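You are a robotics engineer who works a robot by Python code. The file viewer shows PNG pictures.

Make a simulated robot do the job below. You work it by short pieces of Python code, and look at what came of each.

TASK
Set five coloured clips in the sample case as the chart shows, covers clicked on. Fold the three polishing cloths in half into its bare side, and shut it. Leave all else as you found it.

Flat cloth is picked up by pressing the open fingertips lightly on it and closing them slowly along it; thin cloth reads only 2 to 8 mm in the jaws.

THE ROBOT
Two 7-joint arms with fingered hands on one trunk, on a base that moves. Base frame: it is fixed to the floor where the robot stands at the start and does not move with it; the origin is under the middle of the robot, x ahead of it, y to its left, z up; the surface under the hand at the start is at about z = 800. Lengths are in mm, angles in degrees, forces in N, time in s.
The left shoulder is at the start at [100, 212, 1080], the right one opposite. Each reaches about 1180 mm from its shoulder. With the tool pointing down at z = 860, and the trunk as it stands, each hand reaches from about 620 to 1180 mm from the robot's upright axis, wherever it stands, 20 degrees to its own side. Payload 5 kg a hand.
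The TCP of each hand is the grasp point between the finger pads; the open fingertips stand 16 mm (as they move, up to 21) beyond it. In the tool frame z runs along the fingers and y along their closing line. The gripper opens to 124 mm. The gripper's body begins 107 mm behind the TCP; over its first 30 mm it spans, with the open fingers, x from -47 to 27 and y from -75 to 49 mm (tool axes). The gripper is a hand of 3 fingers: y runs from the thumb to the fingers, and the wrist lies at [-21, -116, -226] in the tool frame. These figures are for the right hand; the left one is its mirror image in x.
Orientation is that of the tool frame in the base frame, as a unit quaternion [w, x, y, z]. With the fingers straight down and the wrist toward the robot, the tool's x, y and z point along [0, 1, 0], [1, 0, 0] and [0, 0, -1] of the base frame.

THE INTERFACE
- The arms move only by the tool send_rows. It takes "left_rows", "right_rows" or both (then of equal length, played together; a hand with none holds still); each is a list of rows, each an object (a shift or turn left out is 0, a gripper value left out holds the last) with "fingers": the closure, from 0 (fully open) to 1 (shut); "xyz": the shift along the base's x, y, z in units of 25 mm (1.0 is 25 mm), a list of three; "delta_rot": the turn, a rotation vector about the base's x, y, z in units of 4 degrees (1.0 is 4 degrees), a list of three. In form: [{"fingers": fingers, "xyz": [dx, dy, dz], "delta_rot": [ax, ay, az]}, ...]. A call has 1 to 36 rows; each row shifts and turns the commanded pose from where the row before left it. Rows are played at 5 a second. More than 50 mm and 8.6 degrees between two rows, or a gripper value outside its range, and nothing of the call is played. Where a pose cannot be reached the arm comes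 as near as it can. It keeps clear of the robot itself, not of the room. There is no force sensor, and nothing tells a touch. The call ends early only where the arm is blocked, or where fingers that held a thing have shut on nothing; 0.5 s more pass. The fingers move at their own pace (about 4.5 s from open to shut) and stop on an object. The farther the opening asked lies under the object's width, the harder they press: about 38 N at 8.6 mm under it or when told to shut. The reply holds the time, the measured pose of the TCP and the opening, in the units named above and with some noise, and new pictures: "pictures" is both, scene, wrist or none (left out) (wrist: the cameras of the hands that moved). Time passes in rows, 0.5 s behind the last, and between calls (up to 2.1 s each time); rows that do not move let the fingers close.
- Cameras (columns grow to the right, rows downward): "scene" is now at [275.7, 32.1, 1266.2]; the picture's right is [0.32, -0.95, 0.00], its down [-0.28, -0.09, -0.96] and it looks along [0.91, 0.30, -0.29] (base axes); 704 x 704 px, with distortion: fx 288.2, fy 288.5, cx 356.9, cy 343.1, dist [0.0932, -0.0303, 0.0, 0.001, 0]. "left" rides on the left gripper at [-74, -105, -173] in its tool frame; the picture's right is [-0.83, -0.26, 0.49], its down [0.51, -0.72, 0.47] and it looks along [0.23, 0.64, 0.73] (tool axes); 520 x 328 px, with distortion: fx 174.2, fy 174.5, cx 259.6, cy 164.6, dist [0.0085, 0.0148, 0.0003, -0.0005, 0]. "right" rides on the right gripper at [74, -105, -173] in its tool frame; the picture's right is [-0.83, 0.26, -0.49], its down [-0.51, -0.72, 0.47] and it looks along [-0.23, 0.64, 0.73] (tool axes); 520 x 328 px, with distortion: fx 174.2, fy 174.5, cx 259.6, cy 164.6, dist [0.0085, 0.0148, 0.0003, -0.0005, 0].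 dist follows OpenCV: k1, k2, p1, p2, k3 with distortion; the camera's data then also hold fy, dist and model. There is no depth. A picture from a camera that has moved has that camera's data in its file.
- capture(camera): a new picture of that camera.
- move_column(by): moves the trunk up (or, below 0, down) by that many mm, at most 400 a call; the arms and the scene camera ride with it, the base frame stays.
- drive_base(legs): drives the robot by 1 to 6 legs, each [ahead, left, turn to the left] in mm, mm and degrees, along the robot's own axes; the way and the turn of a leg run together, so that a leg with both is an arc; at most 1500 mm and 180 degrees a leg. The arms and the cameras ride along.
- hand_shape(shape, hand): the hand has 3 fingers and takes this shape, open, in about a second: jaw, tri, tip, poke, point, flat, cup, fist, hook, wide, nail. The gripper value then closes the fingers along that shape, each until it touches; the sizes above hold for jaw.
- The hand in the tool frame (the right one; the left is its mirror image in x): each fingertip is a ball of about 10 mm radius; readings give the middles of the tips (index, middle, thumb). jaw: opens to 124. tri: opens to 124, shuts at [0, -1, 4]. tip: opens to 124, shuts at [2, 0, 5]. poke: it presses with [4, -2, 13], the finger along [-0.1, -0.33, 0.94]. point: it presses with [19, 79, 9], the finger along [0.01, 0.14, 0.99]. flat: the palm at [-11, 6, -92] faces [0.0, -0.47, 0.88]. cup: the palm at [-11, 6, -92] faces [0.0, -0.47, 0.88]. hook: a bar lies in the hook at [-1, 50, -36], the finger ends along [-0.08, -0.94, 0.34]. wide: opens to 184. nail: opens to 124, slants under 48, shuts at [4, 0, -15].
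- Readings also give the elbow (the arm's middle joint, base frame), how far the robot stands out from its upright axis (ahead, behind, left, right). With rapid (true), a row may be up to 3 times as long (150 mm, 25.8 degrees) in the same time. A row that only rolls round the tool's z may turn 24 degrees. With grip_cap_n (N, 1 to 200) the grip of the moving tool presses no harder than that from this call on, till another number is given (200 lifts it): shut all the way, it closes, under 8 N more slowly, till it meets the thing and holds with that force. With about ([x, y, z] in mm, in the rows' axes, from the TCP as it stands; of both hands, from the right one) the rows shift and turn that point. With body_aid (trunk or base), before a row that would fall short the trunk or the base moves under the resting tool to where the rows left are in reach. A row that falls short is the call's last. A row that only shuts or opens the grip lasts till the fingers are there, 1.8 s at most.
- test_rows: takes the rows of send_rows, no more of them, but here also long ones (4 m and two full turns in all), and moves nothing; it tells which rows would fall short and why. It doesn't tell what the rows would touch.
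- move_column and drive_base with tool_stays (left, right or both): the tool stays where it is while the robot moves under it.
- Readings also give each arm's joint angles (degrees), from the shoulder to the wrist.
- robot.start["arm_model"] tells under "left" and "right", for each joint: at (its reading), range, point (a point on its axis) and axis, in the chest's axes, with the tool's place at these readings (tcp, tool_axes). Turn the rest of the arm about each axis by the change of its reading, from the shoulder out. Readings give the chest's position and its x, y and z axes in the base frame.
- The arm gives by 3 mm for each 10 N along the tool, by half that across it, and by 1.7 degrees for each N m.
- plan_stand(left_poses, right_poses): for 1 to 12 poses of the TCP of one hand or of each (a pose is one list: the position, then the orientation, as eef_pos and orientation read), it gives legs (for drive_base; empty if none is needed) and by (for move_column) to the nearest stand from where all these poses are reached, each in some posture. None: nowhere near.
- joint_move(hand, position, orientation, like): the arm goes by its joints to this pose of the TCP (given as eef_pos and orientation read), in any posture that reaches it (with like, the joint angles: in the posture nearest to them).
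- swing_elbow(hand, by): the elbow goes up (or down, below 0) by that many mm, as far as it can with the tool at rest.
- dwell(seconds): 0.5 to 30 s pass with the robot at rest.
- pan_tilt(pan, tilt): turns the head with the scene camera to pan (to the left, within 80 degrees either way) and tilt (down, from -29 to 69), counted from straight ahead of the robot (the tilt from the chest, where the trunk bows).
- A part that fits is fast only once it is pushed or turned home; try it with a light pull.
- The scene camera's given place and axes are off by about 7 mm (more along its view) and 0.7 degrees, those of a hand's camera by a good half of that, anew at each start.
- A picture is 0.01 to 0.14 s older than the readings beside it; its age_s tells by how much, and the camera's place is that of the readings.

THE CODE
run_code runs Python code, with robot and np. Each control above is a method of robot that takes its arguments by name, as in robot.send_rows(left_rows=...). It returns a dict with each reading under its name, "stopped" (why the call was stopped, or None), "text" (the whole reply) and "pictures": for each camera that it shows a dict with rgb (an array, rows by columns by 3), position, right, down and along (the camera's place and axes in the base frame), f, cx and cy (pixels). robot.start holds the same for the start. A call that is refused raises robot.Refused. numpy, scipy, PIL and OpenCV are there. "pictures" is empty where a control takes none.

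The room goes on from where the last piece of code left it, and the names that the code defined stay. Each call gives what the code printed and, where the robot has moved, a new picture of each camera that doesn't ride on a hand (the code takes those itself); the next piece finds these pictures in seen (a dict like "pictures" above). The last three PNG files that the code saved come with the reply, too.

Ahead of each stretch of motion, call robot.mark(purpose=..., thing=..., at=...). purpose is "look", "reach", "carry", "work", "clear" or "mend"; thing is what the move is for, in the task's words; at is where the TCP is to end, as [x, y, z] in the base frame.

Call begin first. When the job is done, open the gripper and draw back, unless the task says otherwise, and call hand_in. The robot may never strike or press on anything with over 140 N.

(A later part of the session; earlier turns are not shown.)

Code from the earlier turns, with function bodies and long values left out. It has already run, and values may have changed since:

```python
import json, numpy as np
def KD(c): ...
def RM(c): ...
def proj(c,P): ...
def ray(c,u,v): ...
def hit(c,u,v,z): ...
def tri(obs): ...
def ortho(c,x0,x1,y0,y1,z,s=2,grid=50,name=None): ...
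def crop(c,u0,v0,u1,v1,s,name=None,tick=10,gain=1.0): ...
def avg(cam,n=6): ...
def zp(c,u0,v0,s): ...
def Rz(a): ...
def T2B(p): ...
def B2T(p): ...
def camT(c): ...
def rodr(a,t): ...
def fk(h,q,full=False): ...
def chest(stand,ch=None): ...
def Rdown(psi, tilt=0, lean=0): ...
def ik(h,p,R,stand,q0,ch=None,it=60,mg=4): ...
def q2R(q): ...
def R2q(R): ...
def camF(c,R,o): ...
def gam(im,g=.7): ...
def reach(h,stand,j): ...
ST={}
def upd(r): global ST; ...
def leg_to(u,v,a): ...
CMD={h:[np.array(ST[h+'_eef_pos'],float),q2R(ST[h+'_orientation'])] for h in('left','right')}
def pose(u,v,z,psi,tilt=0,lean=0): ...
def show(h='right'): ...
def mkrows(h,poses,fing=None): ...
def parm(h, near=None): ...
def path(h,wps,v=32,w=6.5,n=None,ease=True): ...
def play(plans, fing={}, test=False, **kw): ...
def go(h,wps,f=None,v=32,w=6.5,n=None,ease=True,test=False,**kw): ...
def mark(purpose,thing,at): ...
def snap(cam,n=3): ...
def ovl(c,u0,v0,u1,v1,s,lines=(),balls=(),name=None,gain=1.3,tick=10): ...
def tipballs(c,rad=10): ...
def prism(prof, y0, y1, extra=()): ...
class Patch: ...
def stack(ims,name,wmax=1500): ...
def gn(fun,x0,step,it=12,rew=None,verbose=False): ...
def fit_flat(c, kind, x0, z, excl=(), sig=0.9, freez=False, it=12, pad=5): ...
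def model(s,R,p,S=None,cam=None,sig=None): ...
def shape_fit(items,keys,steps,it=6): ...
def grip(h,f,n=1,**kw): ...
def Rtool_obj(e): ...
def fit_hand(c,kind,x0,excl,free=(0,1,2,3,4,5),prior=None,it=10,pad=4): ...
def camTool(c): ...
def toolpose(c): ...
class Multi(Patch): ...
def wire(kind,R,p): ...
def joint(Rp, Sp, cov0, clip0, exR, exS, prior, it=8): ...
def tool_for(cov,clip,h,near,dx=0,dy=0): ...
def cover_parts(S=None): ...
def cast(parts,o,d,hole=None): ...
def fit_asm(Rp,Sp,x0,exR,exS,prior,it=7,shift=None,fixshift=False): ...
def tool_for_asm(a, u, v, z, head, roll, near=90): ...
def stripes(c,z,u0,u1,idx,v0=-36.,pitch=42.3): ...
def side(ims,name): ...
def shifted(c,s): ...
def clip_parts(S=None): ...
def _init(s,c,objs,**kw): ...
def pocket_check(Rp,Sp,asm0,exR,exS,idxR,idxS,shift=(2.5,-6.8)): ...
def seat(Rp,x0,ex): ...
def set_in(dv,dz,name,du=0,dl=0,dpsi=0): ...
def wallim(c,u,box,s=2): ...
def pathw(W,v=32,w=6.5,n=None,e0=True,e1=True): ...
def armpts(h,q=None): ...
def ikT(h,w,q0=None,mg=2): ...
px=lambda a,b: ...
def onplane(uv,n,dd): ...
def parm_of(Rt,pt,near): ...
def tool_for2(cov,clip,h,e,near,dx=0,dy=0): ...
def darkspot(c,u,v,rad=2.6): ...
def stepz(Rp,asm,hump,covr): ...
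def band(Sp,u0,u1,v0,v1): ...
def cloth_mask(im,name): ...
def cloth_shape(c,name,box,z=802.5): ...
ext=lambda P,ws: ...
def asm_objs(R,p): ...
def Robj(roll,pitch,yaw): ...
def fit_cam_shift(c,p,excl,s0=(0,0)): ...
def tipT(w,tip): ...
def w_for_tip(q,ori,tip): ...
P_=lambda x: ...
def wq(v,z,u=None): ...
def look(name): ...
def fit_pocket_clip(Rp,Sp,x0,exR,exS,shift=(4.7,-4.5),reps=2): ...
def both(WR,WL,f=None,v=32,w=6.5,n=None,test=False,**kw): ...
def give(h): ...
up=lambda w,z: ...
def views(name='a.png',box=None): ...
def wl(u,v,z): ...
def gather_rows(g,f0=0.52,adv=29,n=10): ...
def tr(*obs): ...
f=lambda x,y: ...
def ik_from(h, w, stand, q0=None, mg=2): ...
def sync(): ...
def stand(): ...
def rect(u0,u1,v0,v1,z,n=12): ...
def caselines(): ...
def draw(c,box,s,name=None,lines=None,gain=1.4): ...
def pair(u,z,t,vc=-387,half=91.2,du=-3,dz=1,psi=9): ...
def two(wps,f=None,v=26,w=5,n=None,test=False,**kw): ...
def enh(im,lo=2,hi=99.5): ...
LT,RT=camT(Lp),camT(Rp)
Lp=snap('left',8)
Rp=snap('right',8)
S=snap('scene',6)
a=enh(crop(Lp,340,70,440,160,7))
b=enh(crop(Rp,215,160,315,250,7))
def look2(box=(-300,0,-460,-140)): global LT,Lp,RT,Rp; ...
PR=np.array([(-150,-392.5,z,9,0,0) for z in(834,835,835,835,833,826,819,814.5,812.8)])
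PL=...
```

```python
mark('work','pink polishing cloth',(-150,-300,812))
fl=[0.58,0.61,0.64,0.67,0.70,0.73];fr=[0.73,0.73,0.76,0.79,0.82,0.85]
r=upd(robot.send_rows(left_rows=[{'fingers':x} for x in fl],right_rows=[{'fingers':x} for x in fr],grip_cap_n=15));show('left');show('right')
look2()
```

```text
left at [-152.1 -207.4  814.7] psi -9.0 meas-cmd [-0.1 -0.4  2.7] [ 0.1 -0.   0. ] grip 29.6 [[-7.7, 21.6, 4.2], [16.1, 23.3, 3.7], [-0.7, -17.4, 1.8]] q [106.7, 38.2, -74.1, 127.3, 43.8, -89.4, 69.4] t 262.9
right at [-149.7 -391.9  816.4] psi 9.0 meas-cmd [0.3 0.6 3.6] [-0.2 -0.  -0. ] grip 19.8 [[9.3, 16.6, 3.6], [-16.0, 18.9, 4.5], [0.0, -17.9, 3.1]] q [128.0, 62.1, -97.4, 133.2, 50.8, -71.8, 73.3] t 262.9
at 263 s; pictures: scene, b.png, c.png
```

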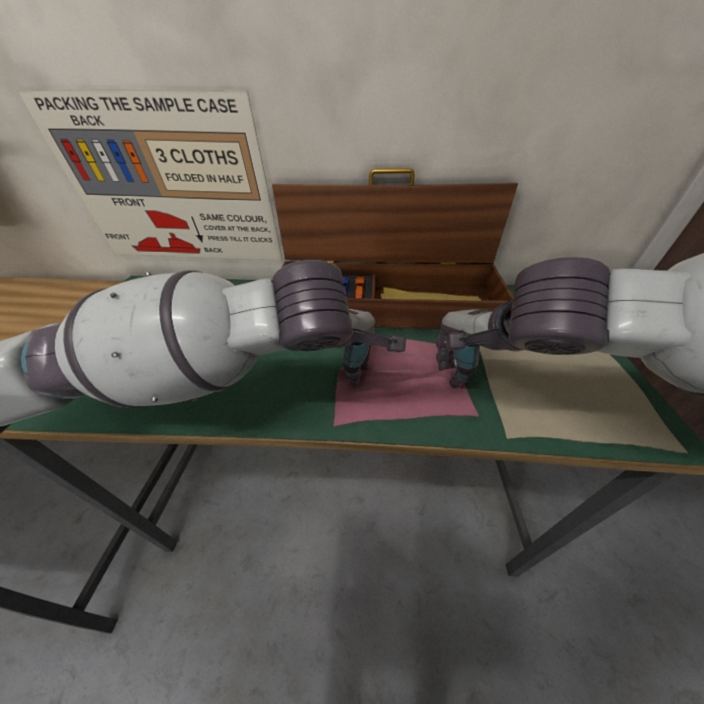

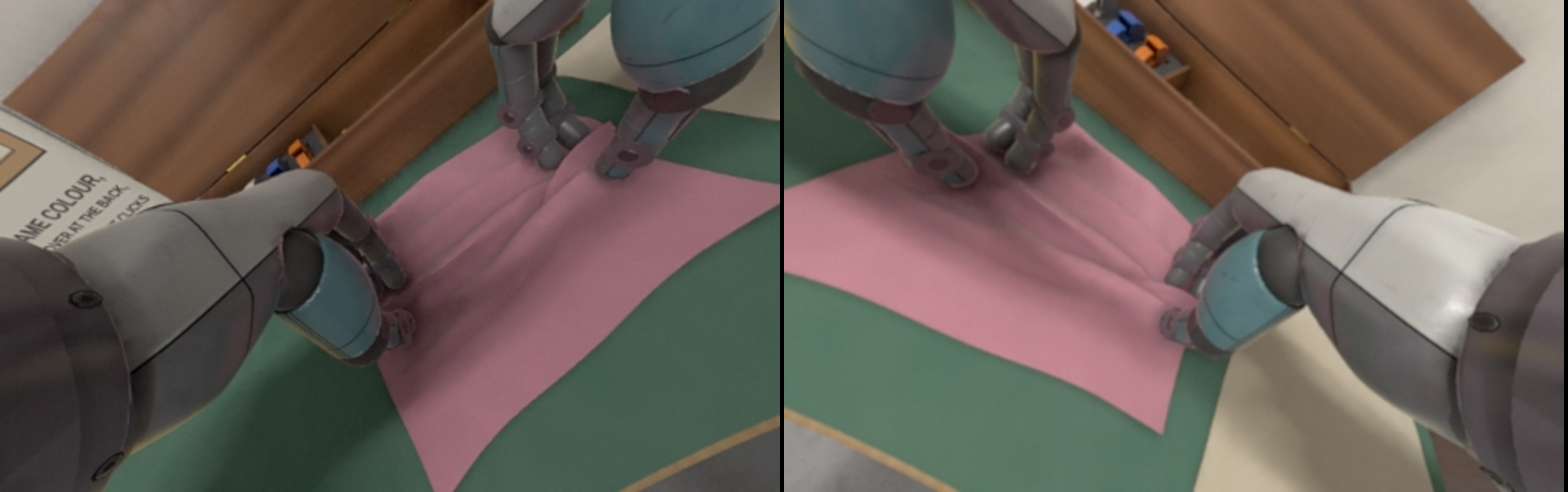

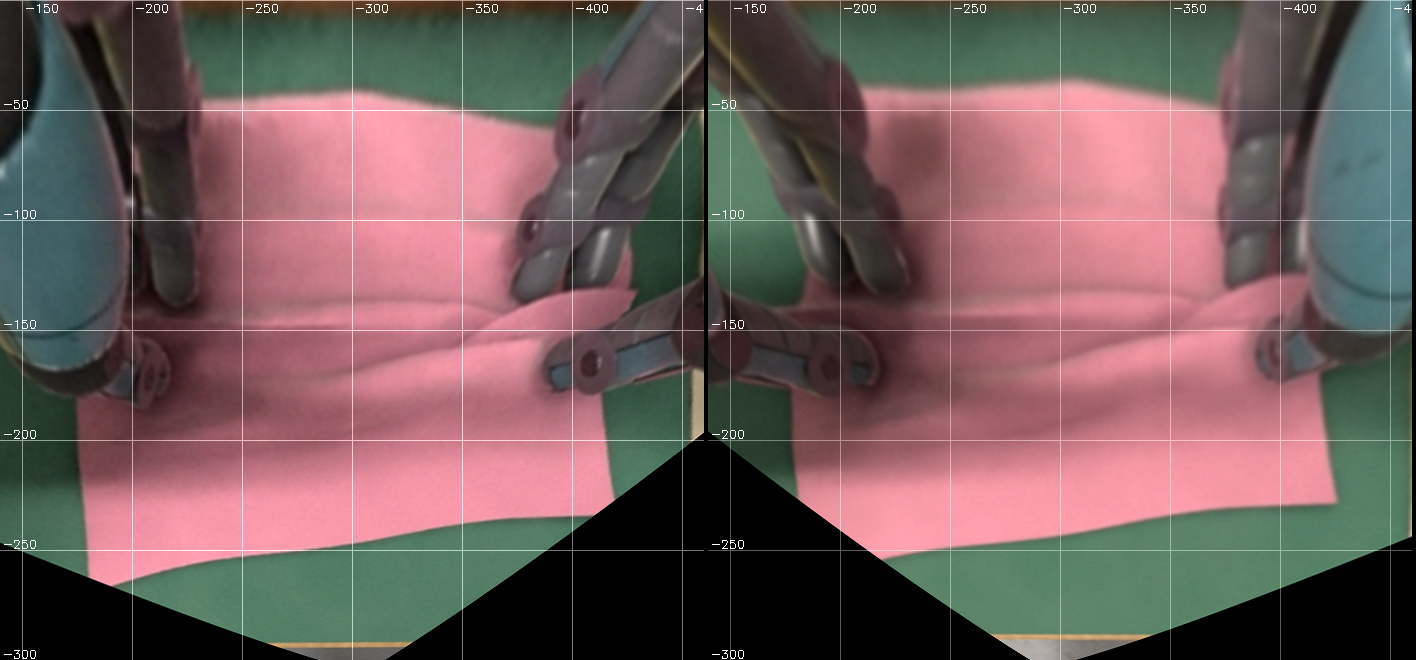

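```python
Lp=snap('left',8);Rp=snap('right',8)
a=enh(crop(Lp,235,160,335,250,7));b=enh(crop(Rp,95,70,195,160,7))
side([a,b],'a.png')
```

```text
at 263 s; pictures: a.png
```

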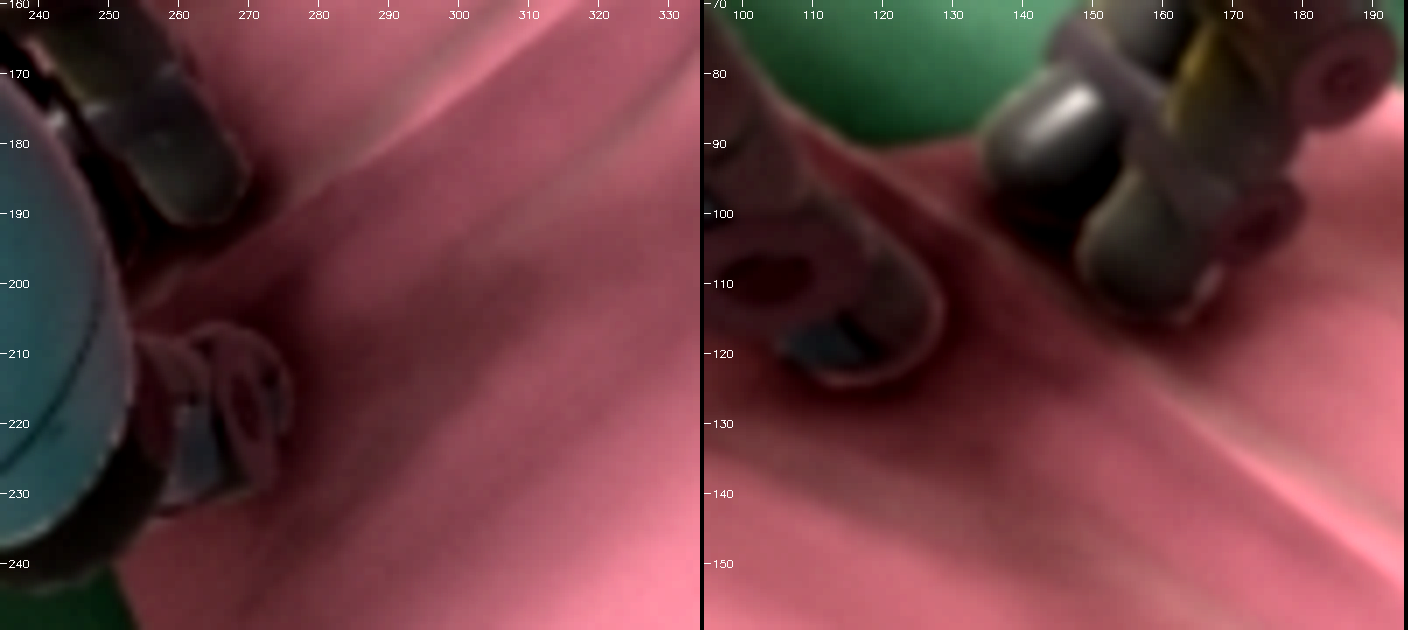

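```python
fl=[0.73,0.76,0.79,0.82,0.85,0.88,1.0];fr=[0.85,0.85,0.85,0.85,0.88,0.91,1.0]
rl=[{'fingers':x} for x in fl];rl[0]['xyz']=[0,0,1.0/25]
r=upd(robot.send_rows(left_rows=rl,right_rows=[{'fingers':x} for x in fr],grip_cap_n=15))
if r['stopped']: sync()
else: CMD['left']=[CMD['left'][0]+[0,0,1.0],CMD['left'][1]]
show('left');show('right')
look2()
a=enh(crop(Lp,340,70,440,160,7));b=enh(crop(Rp,95,70,195,160,7))
side([b,a],'a.png')
```

```text
left at [-152.  -207.   814.3] psi -9.0 meas-cmd [-0.   0.   1.3] [-0.   0.1  0. ] grip 12.9 [[-8.1, 12.8, 3.3], [14.3, 14.5, 3.0], [-2.0, -5.9, 0.0]] q [106.6, 38.2, -74.1, 127.4, 43.6, -89.5, 69.5] t 265.5
right at [-148.2 -392.3  816.3] psi 8.9 meas-cmd [1.8 0.2 3.5] [-0.4  0.   0.1] grip 9.5 [[9.0, 11.7, 3.7], [-15.4, 11.8, 3.1], [1.5, -7.6, 1.4]] q [127.9, 62.1, -97.4, 133.2, 50.5, -71.7, 73.6] t 265.5
at 266 s; pictures: scene, b.png, c.png, a.png
```

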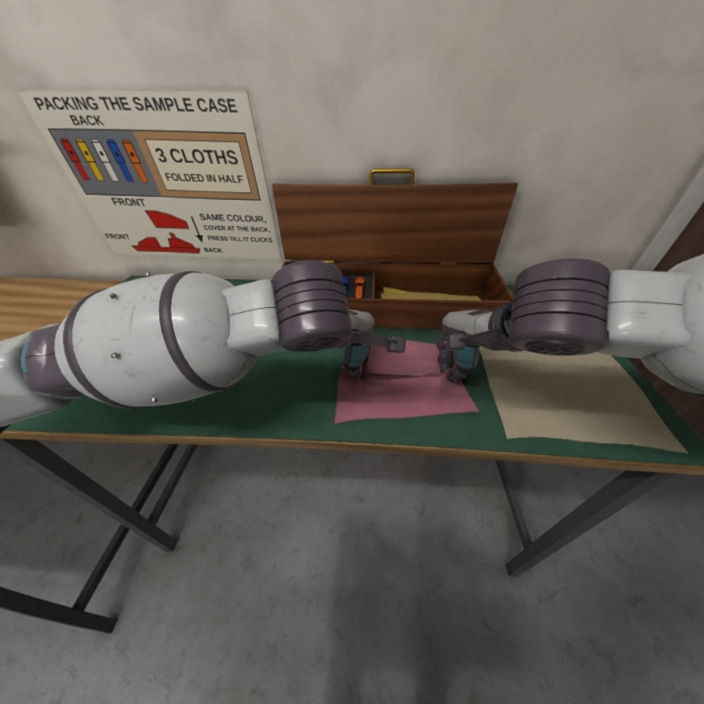

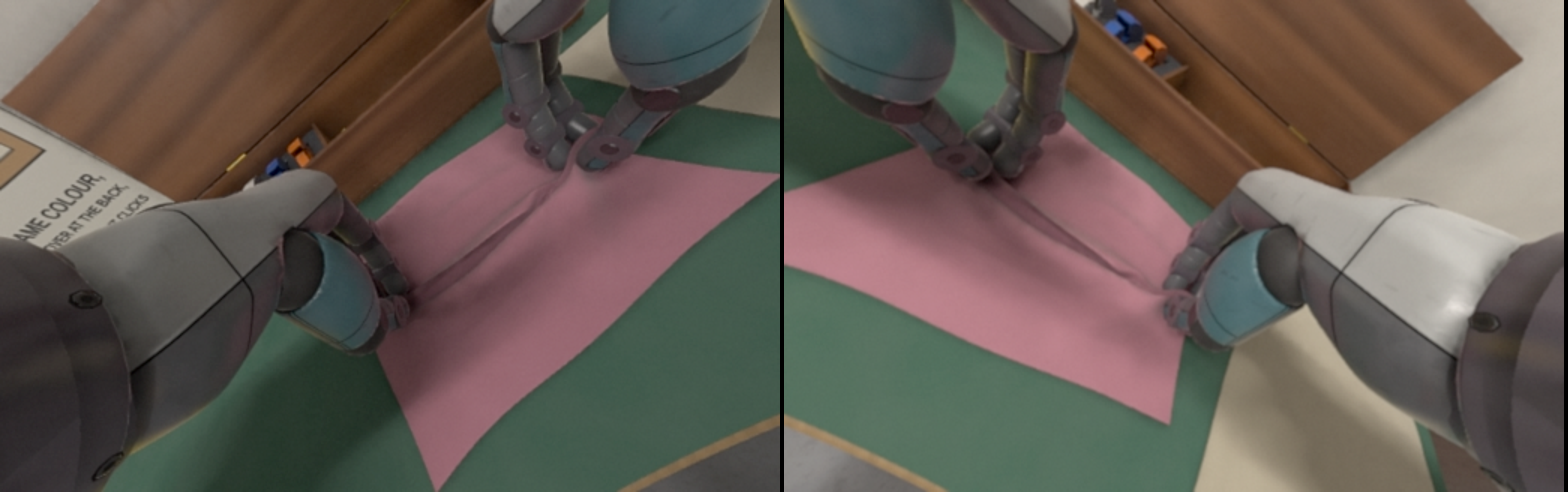

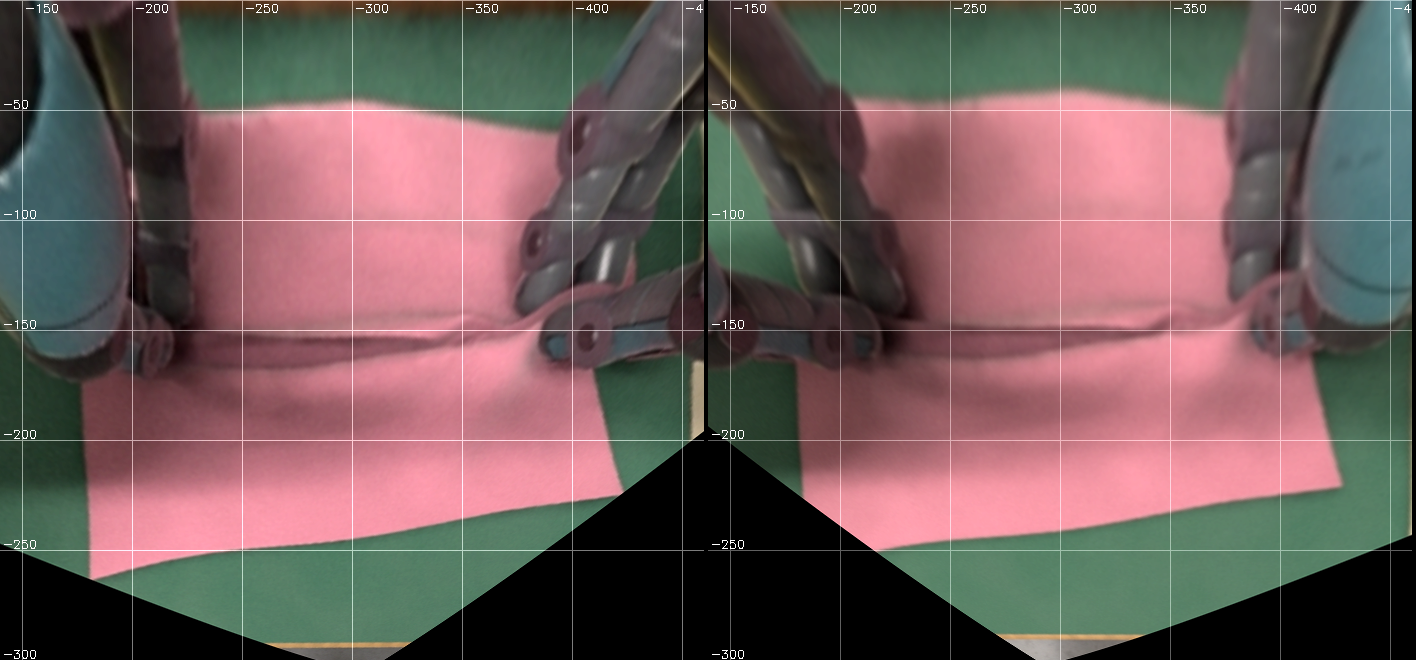

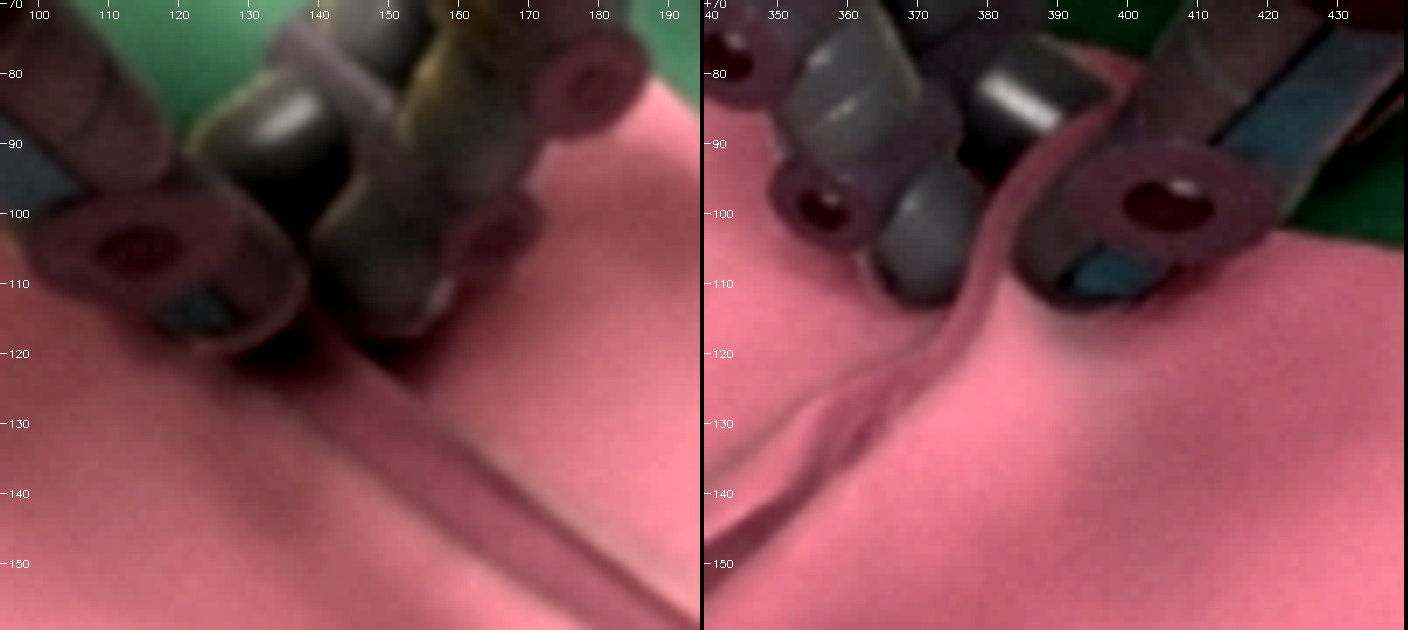

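```python
mark('work','pink polishing cloth',(-150,-300,832))
r=both([(-149.5,-392,834,9,0,0)],[(-152,-207.5,830,-9,-.7,0)],n=4)
look2()
a=enh(crop(Lp,235,160,335,250,7));b=enh(crop(Rp,95,70,195,160,7))
side([b,a],'a.png')
```

```text
right at [-148.9 -391.6  834.2] psi 9.0 meas-cmd [0.6 0.4 0.2] [ 0.  0. -0.] grip 4.6 [[8.1, 11.1, 5.3], [-14.1, 8.8, 4.4], [0.9, -8.3, 2.1]] q [129.3, 62.1, -95.9, 133.3, 53.4, -73.0, 72.4] t 266.8
left at [-152.5 -207.1  830.1] psi -9.0 meas-cmd [-0.5  0.4  0.1] [0.1 0.1 0. ] grip 10.3 [[-9.2, 13.3, 4.1], [15.2, 10.3, 3.3], [-2.2, -5.6, 0.5]] q [108.5, 38.1, -73.7, 127.6, 45.7, -90.3, 69.7] t 266.8
at 267 s; pictures: scene, b.png, c.png, a.png
```

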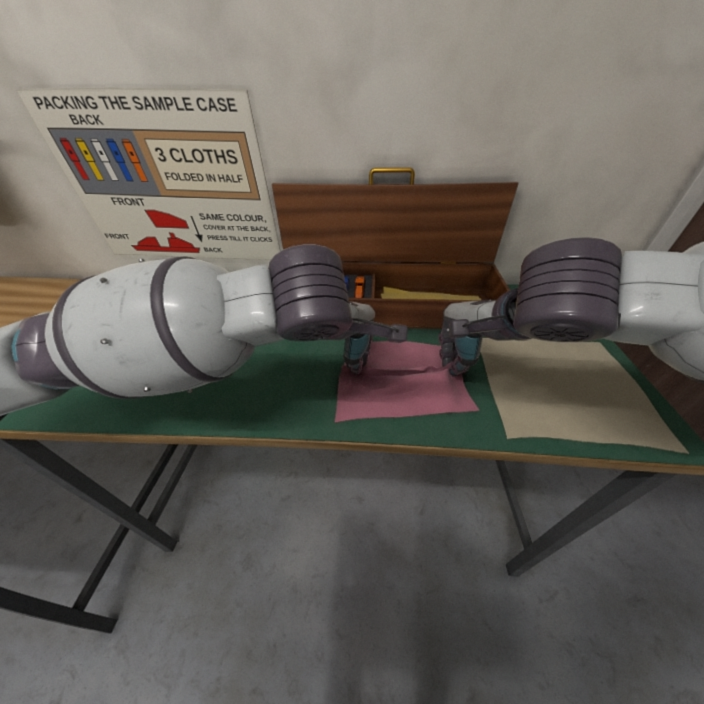

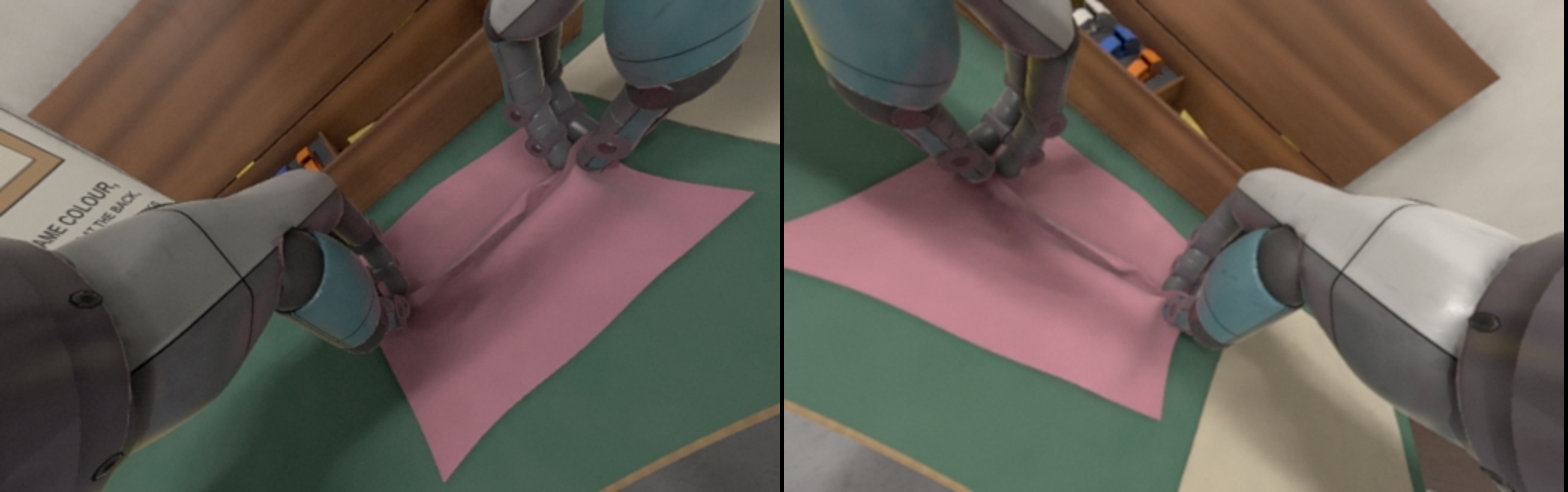

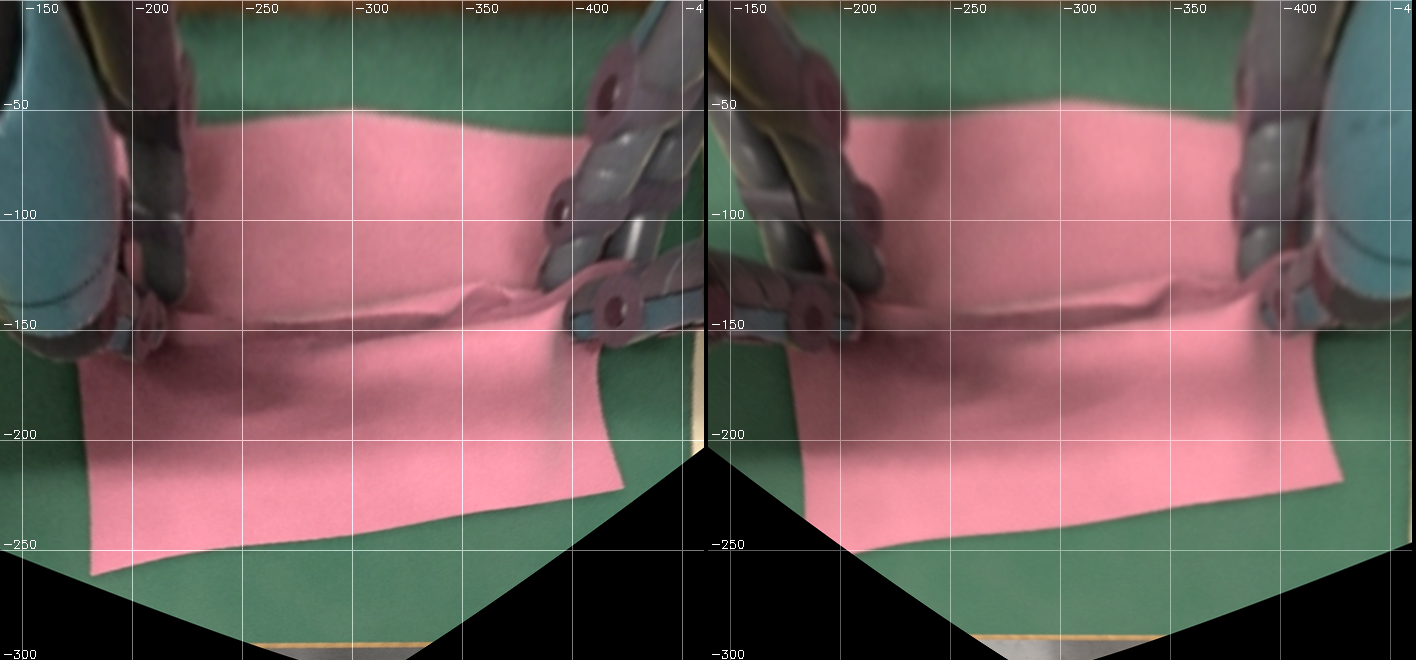

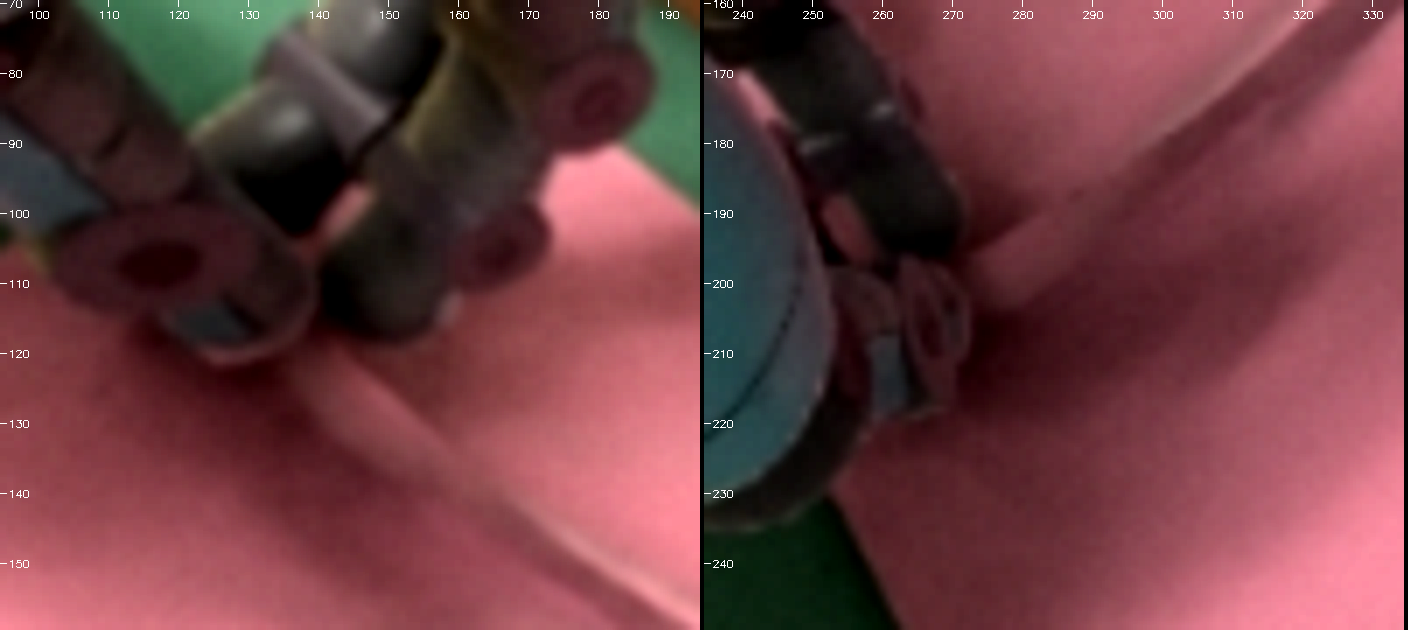

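```python
mark('work','pink polishing cloth',(-140,-310,1000))
r=both([(-149,-391,870,9,0,0),(-148,-391,930,9,0,0),(-135,-402,1000,9,-1,0)],[(-152,-208,867,-9,-.7,0),(-151,-208,928,-9,-.7,0),(-138,-219,998,-9,-1.5,0)],v=15)
Lp,Rp=views('b.png')
S=snap('scene',4)
crop(S,310,220,510,380,7,'a.png',gain=1.3)
```

```text
right at [-135.2 -401.8  999.8] psi 9.0 meas-cmd [-0.2  0.2 -0.2] [ 0. -0. -0.] grip 4.6 [[8.1, 11.1, 5.3], [-14.1, 8.8, 4.4], [0.9, -8.3, 2.1]] q [143.3, 61.8, -88.4, 128.8, 72.7, -80.1, 63.7] t 269.9
left at [-138.2 -218.9  997.8] psi -9.0 meas-cmd [-0.2  0.1 -0.2] [-0.   0.2  0. ] grip 10.3 [[-9.2, 13.3, 4.1], [14.6, 10.0, 2.4], [-2.2, -5.6, 0.5]] q [121.3, 33.4, -64.7, 122.8, 60.7, -99.1, 66.9] t 269.9
at 271 s; pictures: scene, b.png, a.png
```

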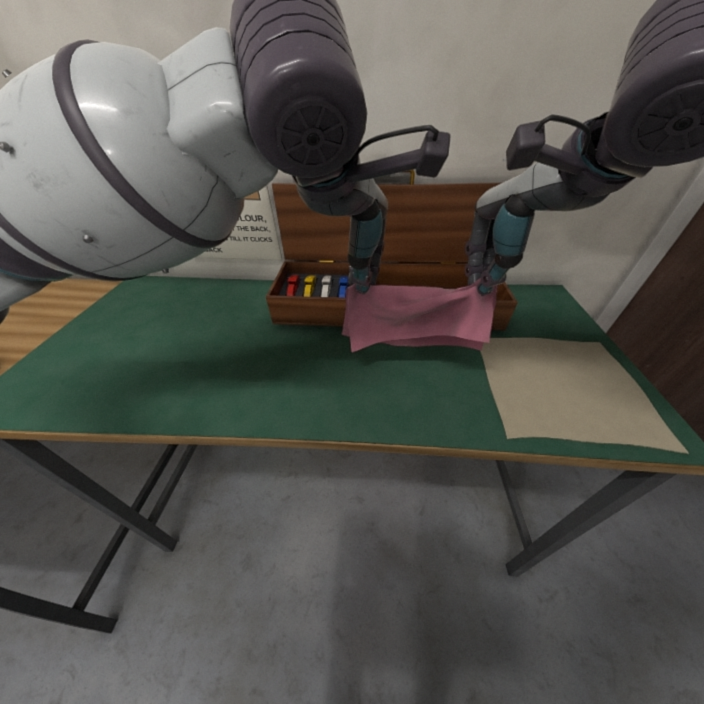

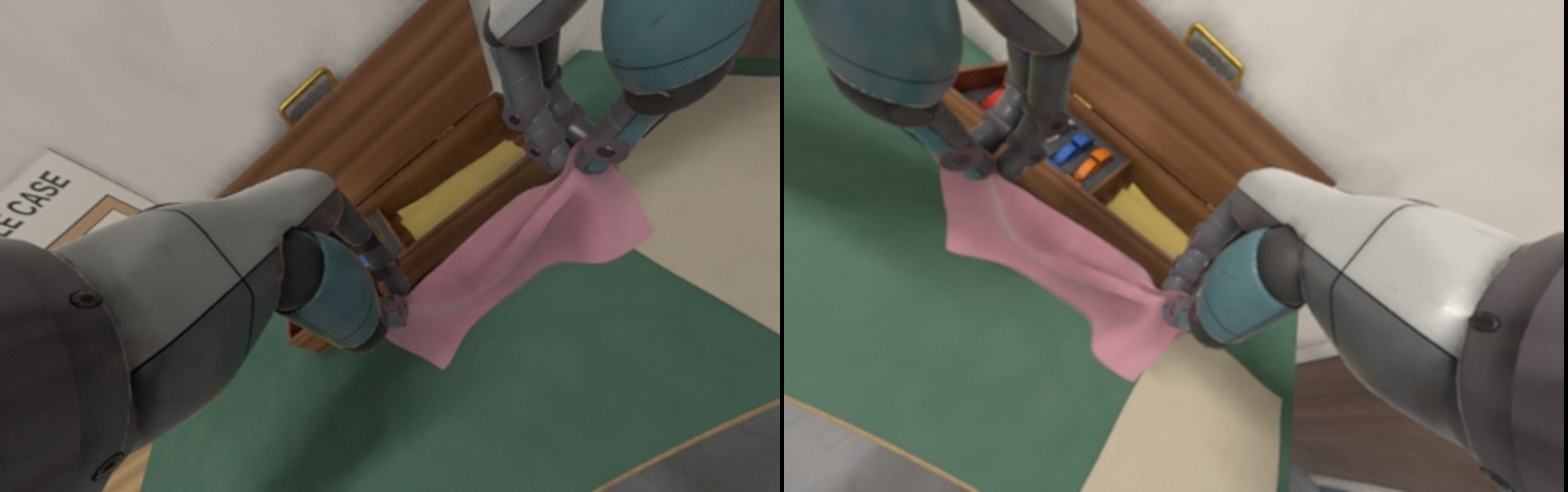

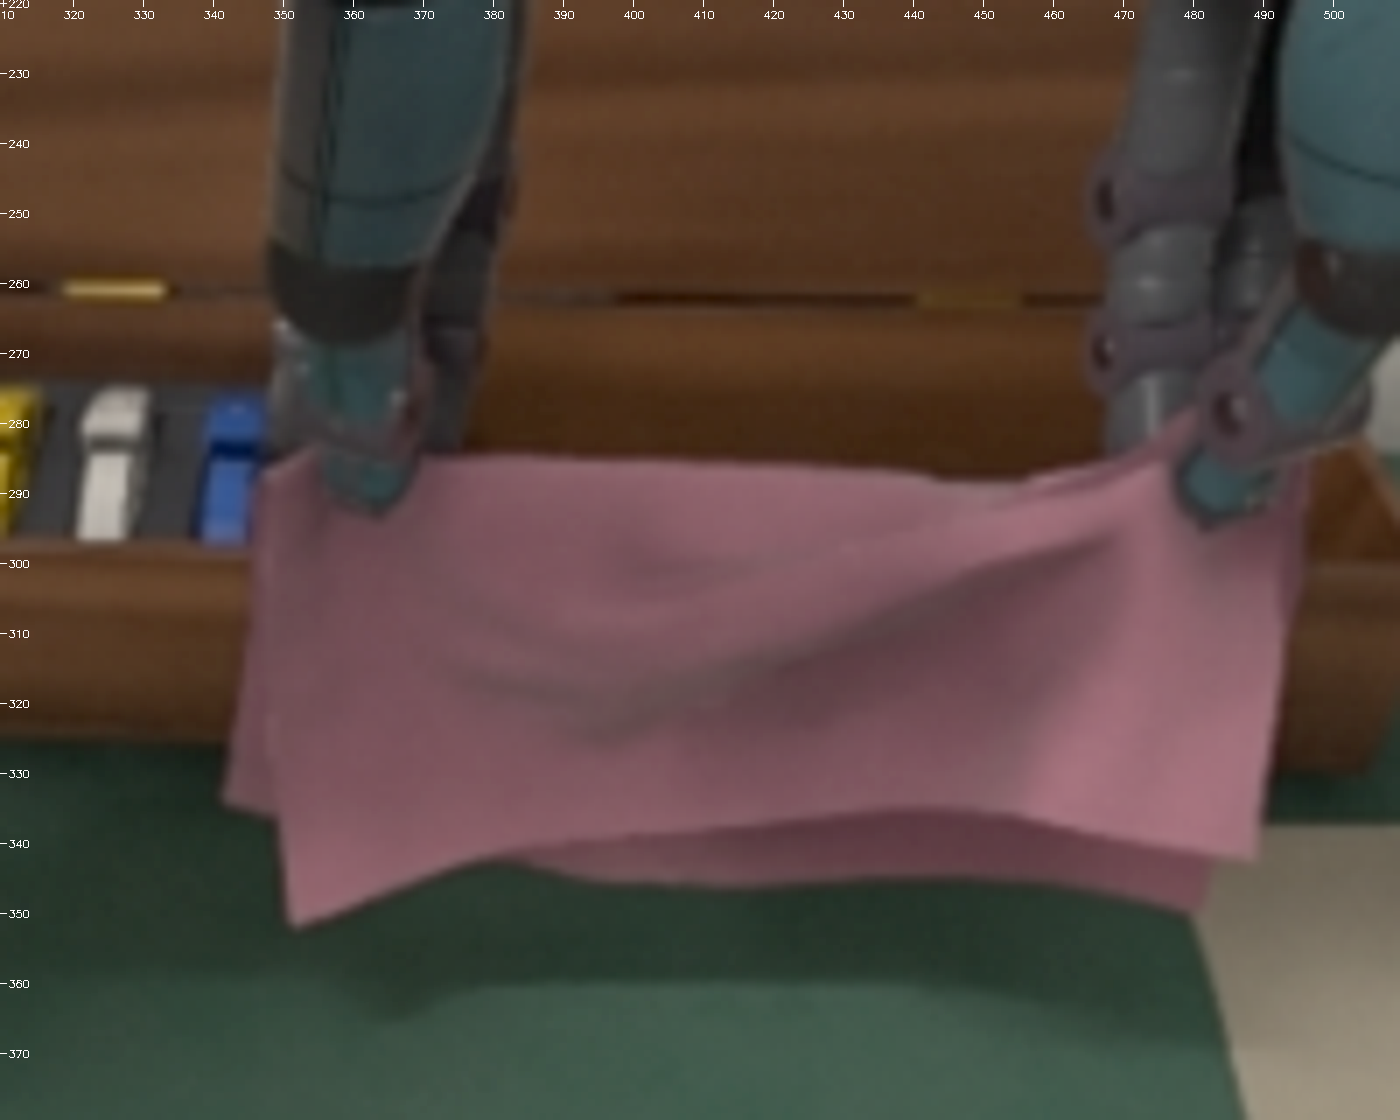

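```python
LT,RT,STc=camT(Lp),camT(Rp),shifted(camT(S),(2,-8))
print('NL',tr((LT,f(444,369)),(RT,f(946-784,249)),(STc,(351.5,352))))
print('NR',tr((LT,f(654,231)),(RT,f(1135-784,381)),(STc,(489,342))))
print('tipL',proj(STc,tipT(parm('left'),(-2.2,-5.6,0.5))),'tipR',proj(STc,tipT(parm('right'),(0.9,-8.3,2.1))))
for nm,uv in(('FL',(341,334)),('FR',(481,350)),('far mid',(420,346)),('near mid',(420,337)),('crestL',(347,288)),('mid top',(420,286))):
    d=ray(STc,*uv);o=STc['position']
    print(nm,[ (o+d*(u-o[0])/d[0]).round(0).tolist() for u in(-150,-135,-120)])
```

```text
NL (array([-163.8, -205. ,  874.3]), [[-0.6, -1.6], [-2.0, 0.2], [0.4, 0.5]])
NR (array([-181.7, -418.7,  925.9]), [[0.7, -3.3], [-2.4, -0.2], [0.1, 0.8]])
tipL [[361.93744385 285.72772544]] tipR [[485.71428295 288.5210968 ]]
FL [[-150.0, -185.0, 904.0], [-135.0, -183.0, 892.0], [-120.0, -181.0, 879.0]]
FR [[-150.0, -427.0, 881.0], [-135.0, -435.0, 868.0], [-120.0, -442.0, 854.0]]
far mid [[-150.0, -324.0, 884.0], [-135.0, -327.0, 871.0], [-120.0, -331.0, 857.0]]
near mid [[-150.0, -321.0, 905.0], [-135.0, -324.0, 892.0], [-120.0, -327.0, 879.0]]
crestL [[-150.0, -198.0, 996.0], [-135.0, -196.0, 987.0], [-120.0, -195.0, 978.0]]
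mid top [[-150.0, -306.0, 1003.0], [-135.0, -309.0, 995.0], [-120.0, -312.0, 986.0]]
at 271 s; pictures: none, as the robot has not moved
```

```python
mark('carry','pink polishing cloth',(50,-386,930))
def pr(uR,uL,z,t,vc=-386.5,half=91.4):
    return (uR,vc-half,z,9,t,0),(uL,vc+half,z-1,-9,t-.5,0)
W=[pr(-90,-93,1020,-1,-335),pr(-20,-23,1024,-1,-370),pr(38,34,1016,-1,-385),pr(50,44,990,-1),pr(47,38,958,-1),pr(55,34,932,-2)]
r=two(W,v=18)
Lp,Rp=views('b.png')
S=snap('scene',4)
crop(S,350,210,540,340,7,'a.png',gain=1.4)
```

```text
right at [  55.6 -477.8  931.3] psi 8.9 meas-cmd [ 0.6  0.1 -0.7] [ 0.1 -0.2  0.1] grip 4.6 [[8.1, 11.1, 5.3], [-14.1, 8.8, 4.4], [0.9, -8.3, 2.1]] q [134.4, 57.5, -91.6, 102.3, 68.7, -64.8, 44.7] t 275.3
left at [  34.1 -295.1  931.5] psi -9.0 meas-cmd [0.1 0.  0.5] [-0.1  0.3  0. ] grip 10.3 [[-9.2, 13.3, 4.1], [14.6, 10.0, 2.4], [-2.2, -5.6, 0.5]] q [118.7, 20.5, -71.1, 95.6, 50.3, -85.4, 56.5] t 275.3
at 276 s; pictures: scene, b.png, a.png
```

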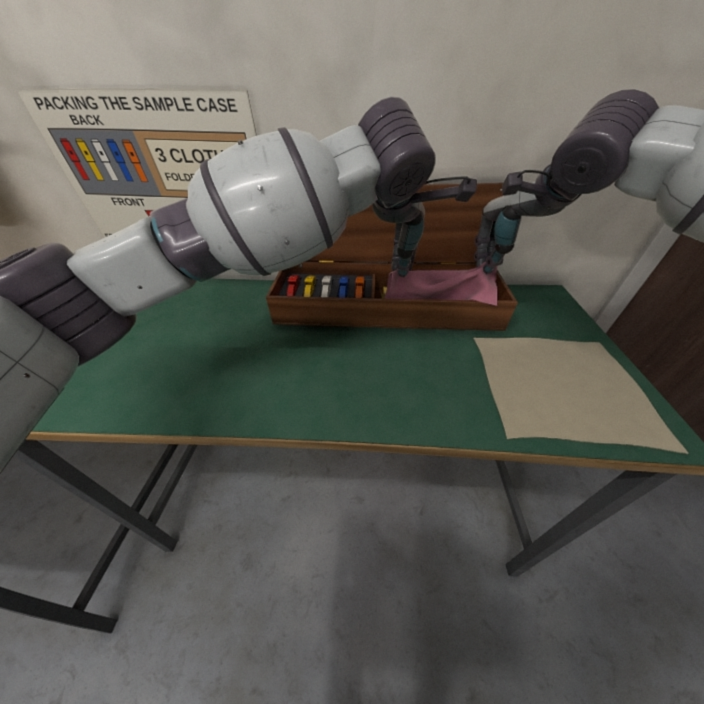

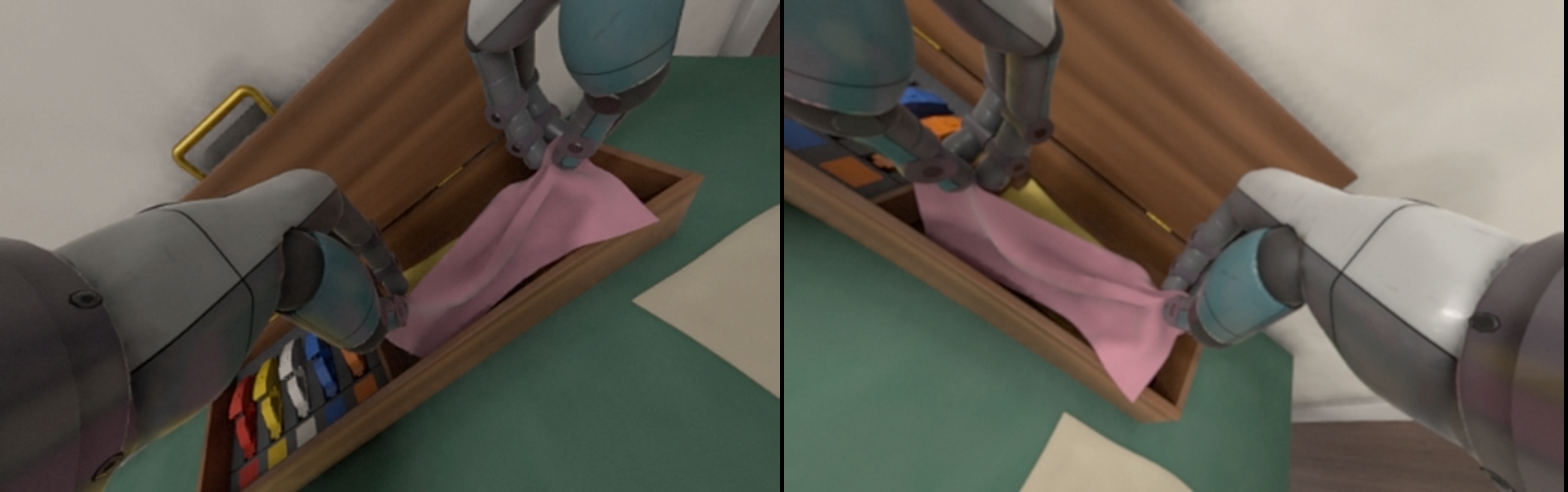

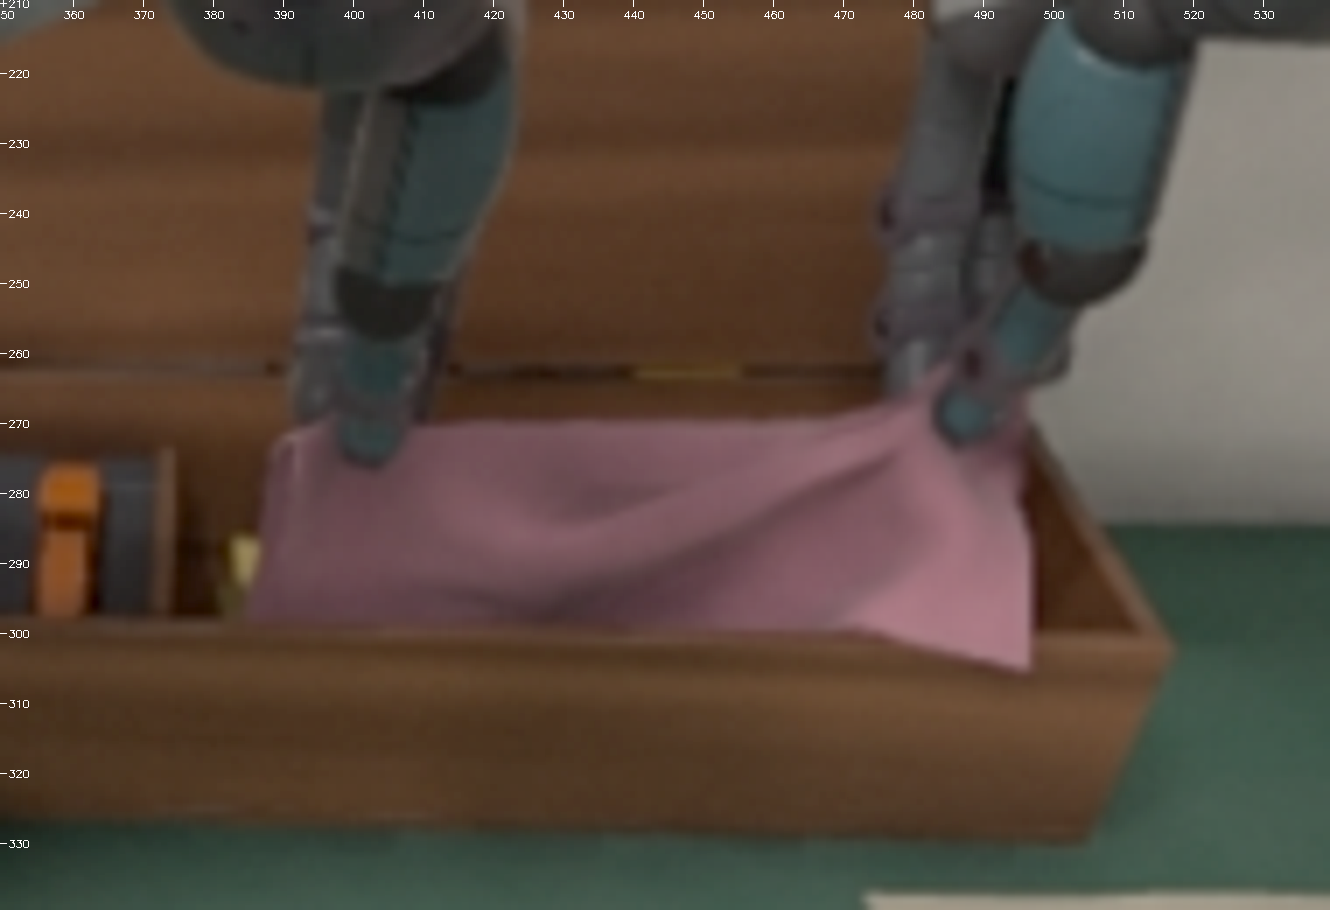

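```python
mark('work','pink polishing cloth',(117,-386,858))
WR=[(76,-477.9,920,9,-8,0),(97,-477.7,900,9,-17,0),(108,-477.5,878,9,-24,0),(113,-477.5,860,9,-28,0)]
WL=[(50,-295.5,914,-9,-8,0),(76,-295.8,892,-9,-17,0),(101,-295.5,872,-9,-25,0),(119,-295.3,858,-9,-31,0)]
r=both(WR,WL,v=12)
print('elbows',B2T(ST['left_elbow']).round(),B2T(ST['right_elbow']).round())
Lp,Rp=views('b.png')
o1=ortho(camT(Lp),-20,200,-560,-210,820,s=2.1,grid=50);o2=ortho(camT(Rp),-20,200,-560,-210,820,s=2.1,grid=50)
side([gam(o1,.65),gam(o2,.65)],'c.png')
```

```text
right at [ 113.7 -477.4  860. ] psi 9.0 meas-cmd [0.7 0.1 0. ] [ 0.2 -0.1  0. ] grip 4.6 [[8.1, 11.1, 5.3], [-14.1, 8.8, 4.4], [0.9, -8.3, 2.1]] q [119.5, 60.8, -90.1, 106.1, 26.9, -43.6, 69.1] t 278.3
left at [ 118.9 -295.5  858.3] psi -9.2 meas-cmd [-0.1 -0.2  0.3] [ 0.2 -0.1  0.1] grip 10.3 [[-9.2, 13.3, 4.1], [14.6, 10.0, 2.4], [-2.2, -5.6, 0.5]] q [108.5, 23.3, -76.9, 96.6, 13.4, -63.7, 69.1] t 278.3
elbows [-296.  149.  946.] [-403. -841. 1047.]
at 278 s; pictures: scene, b.png, c.png
```

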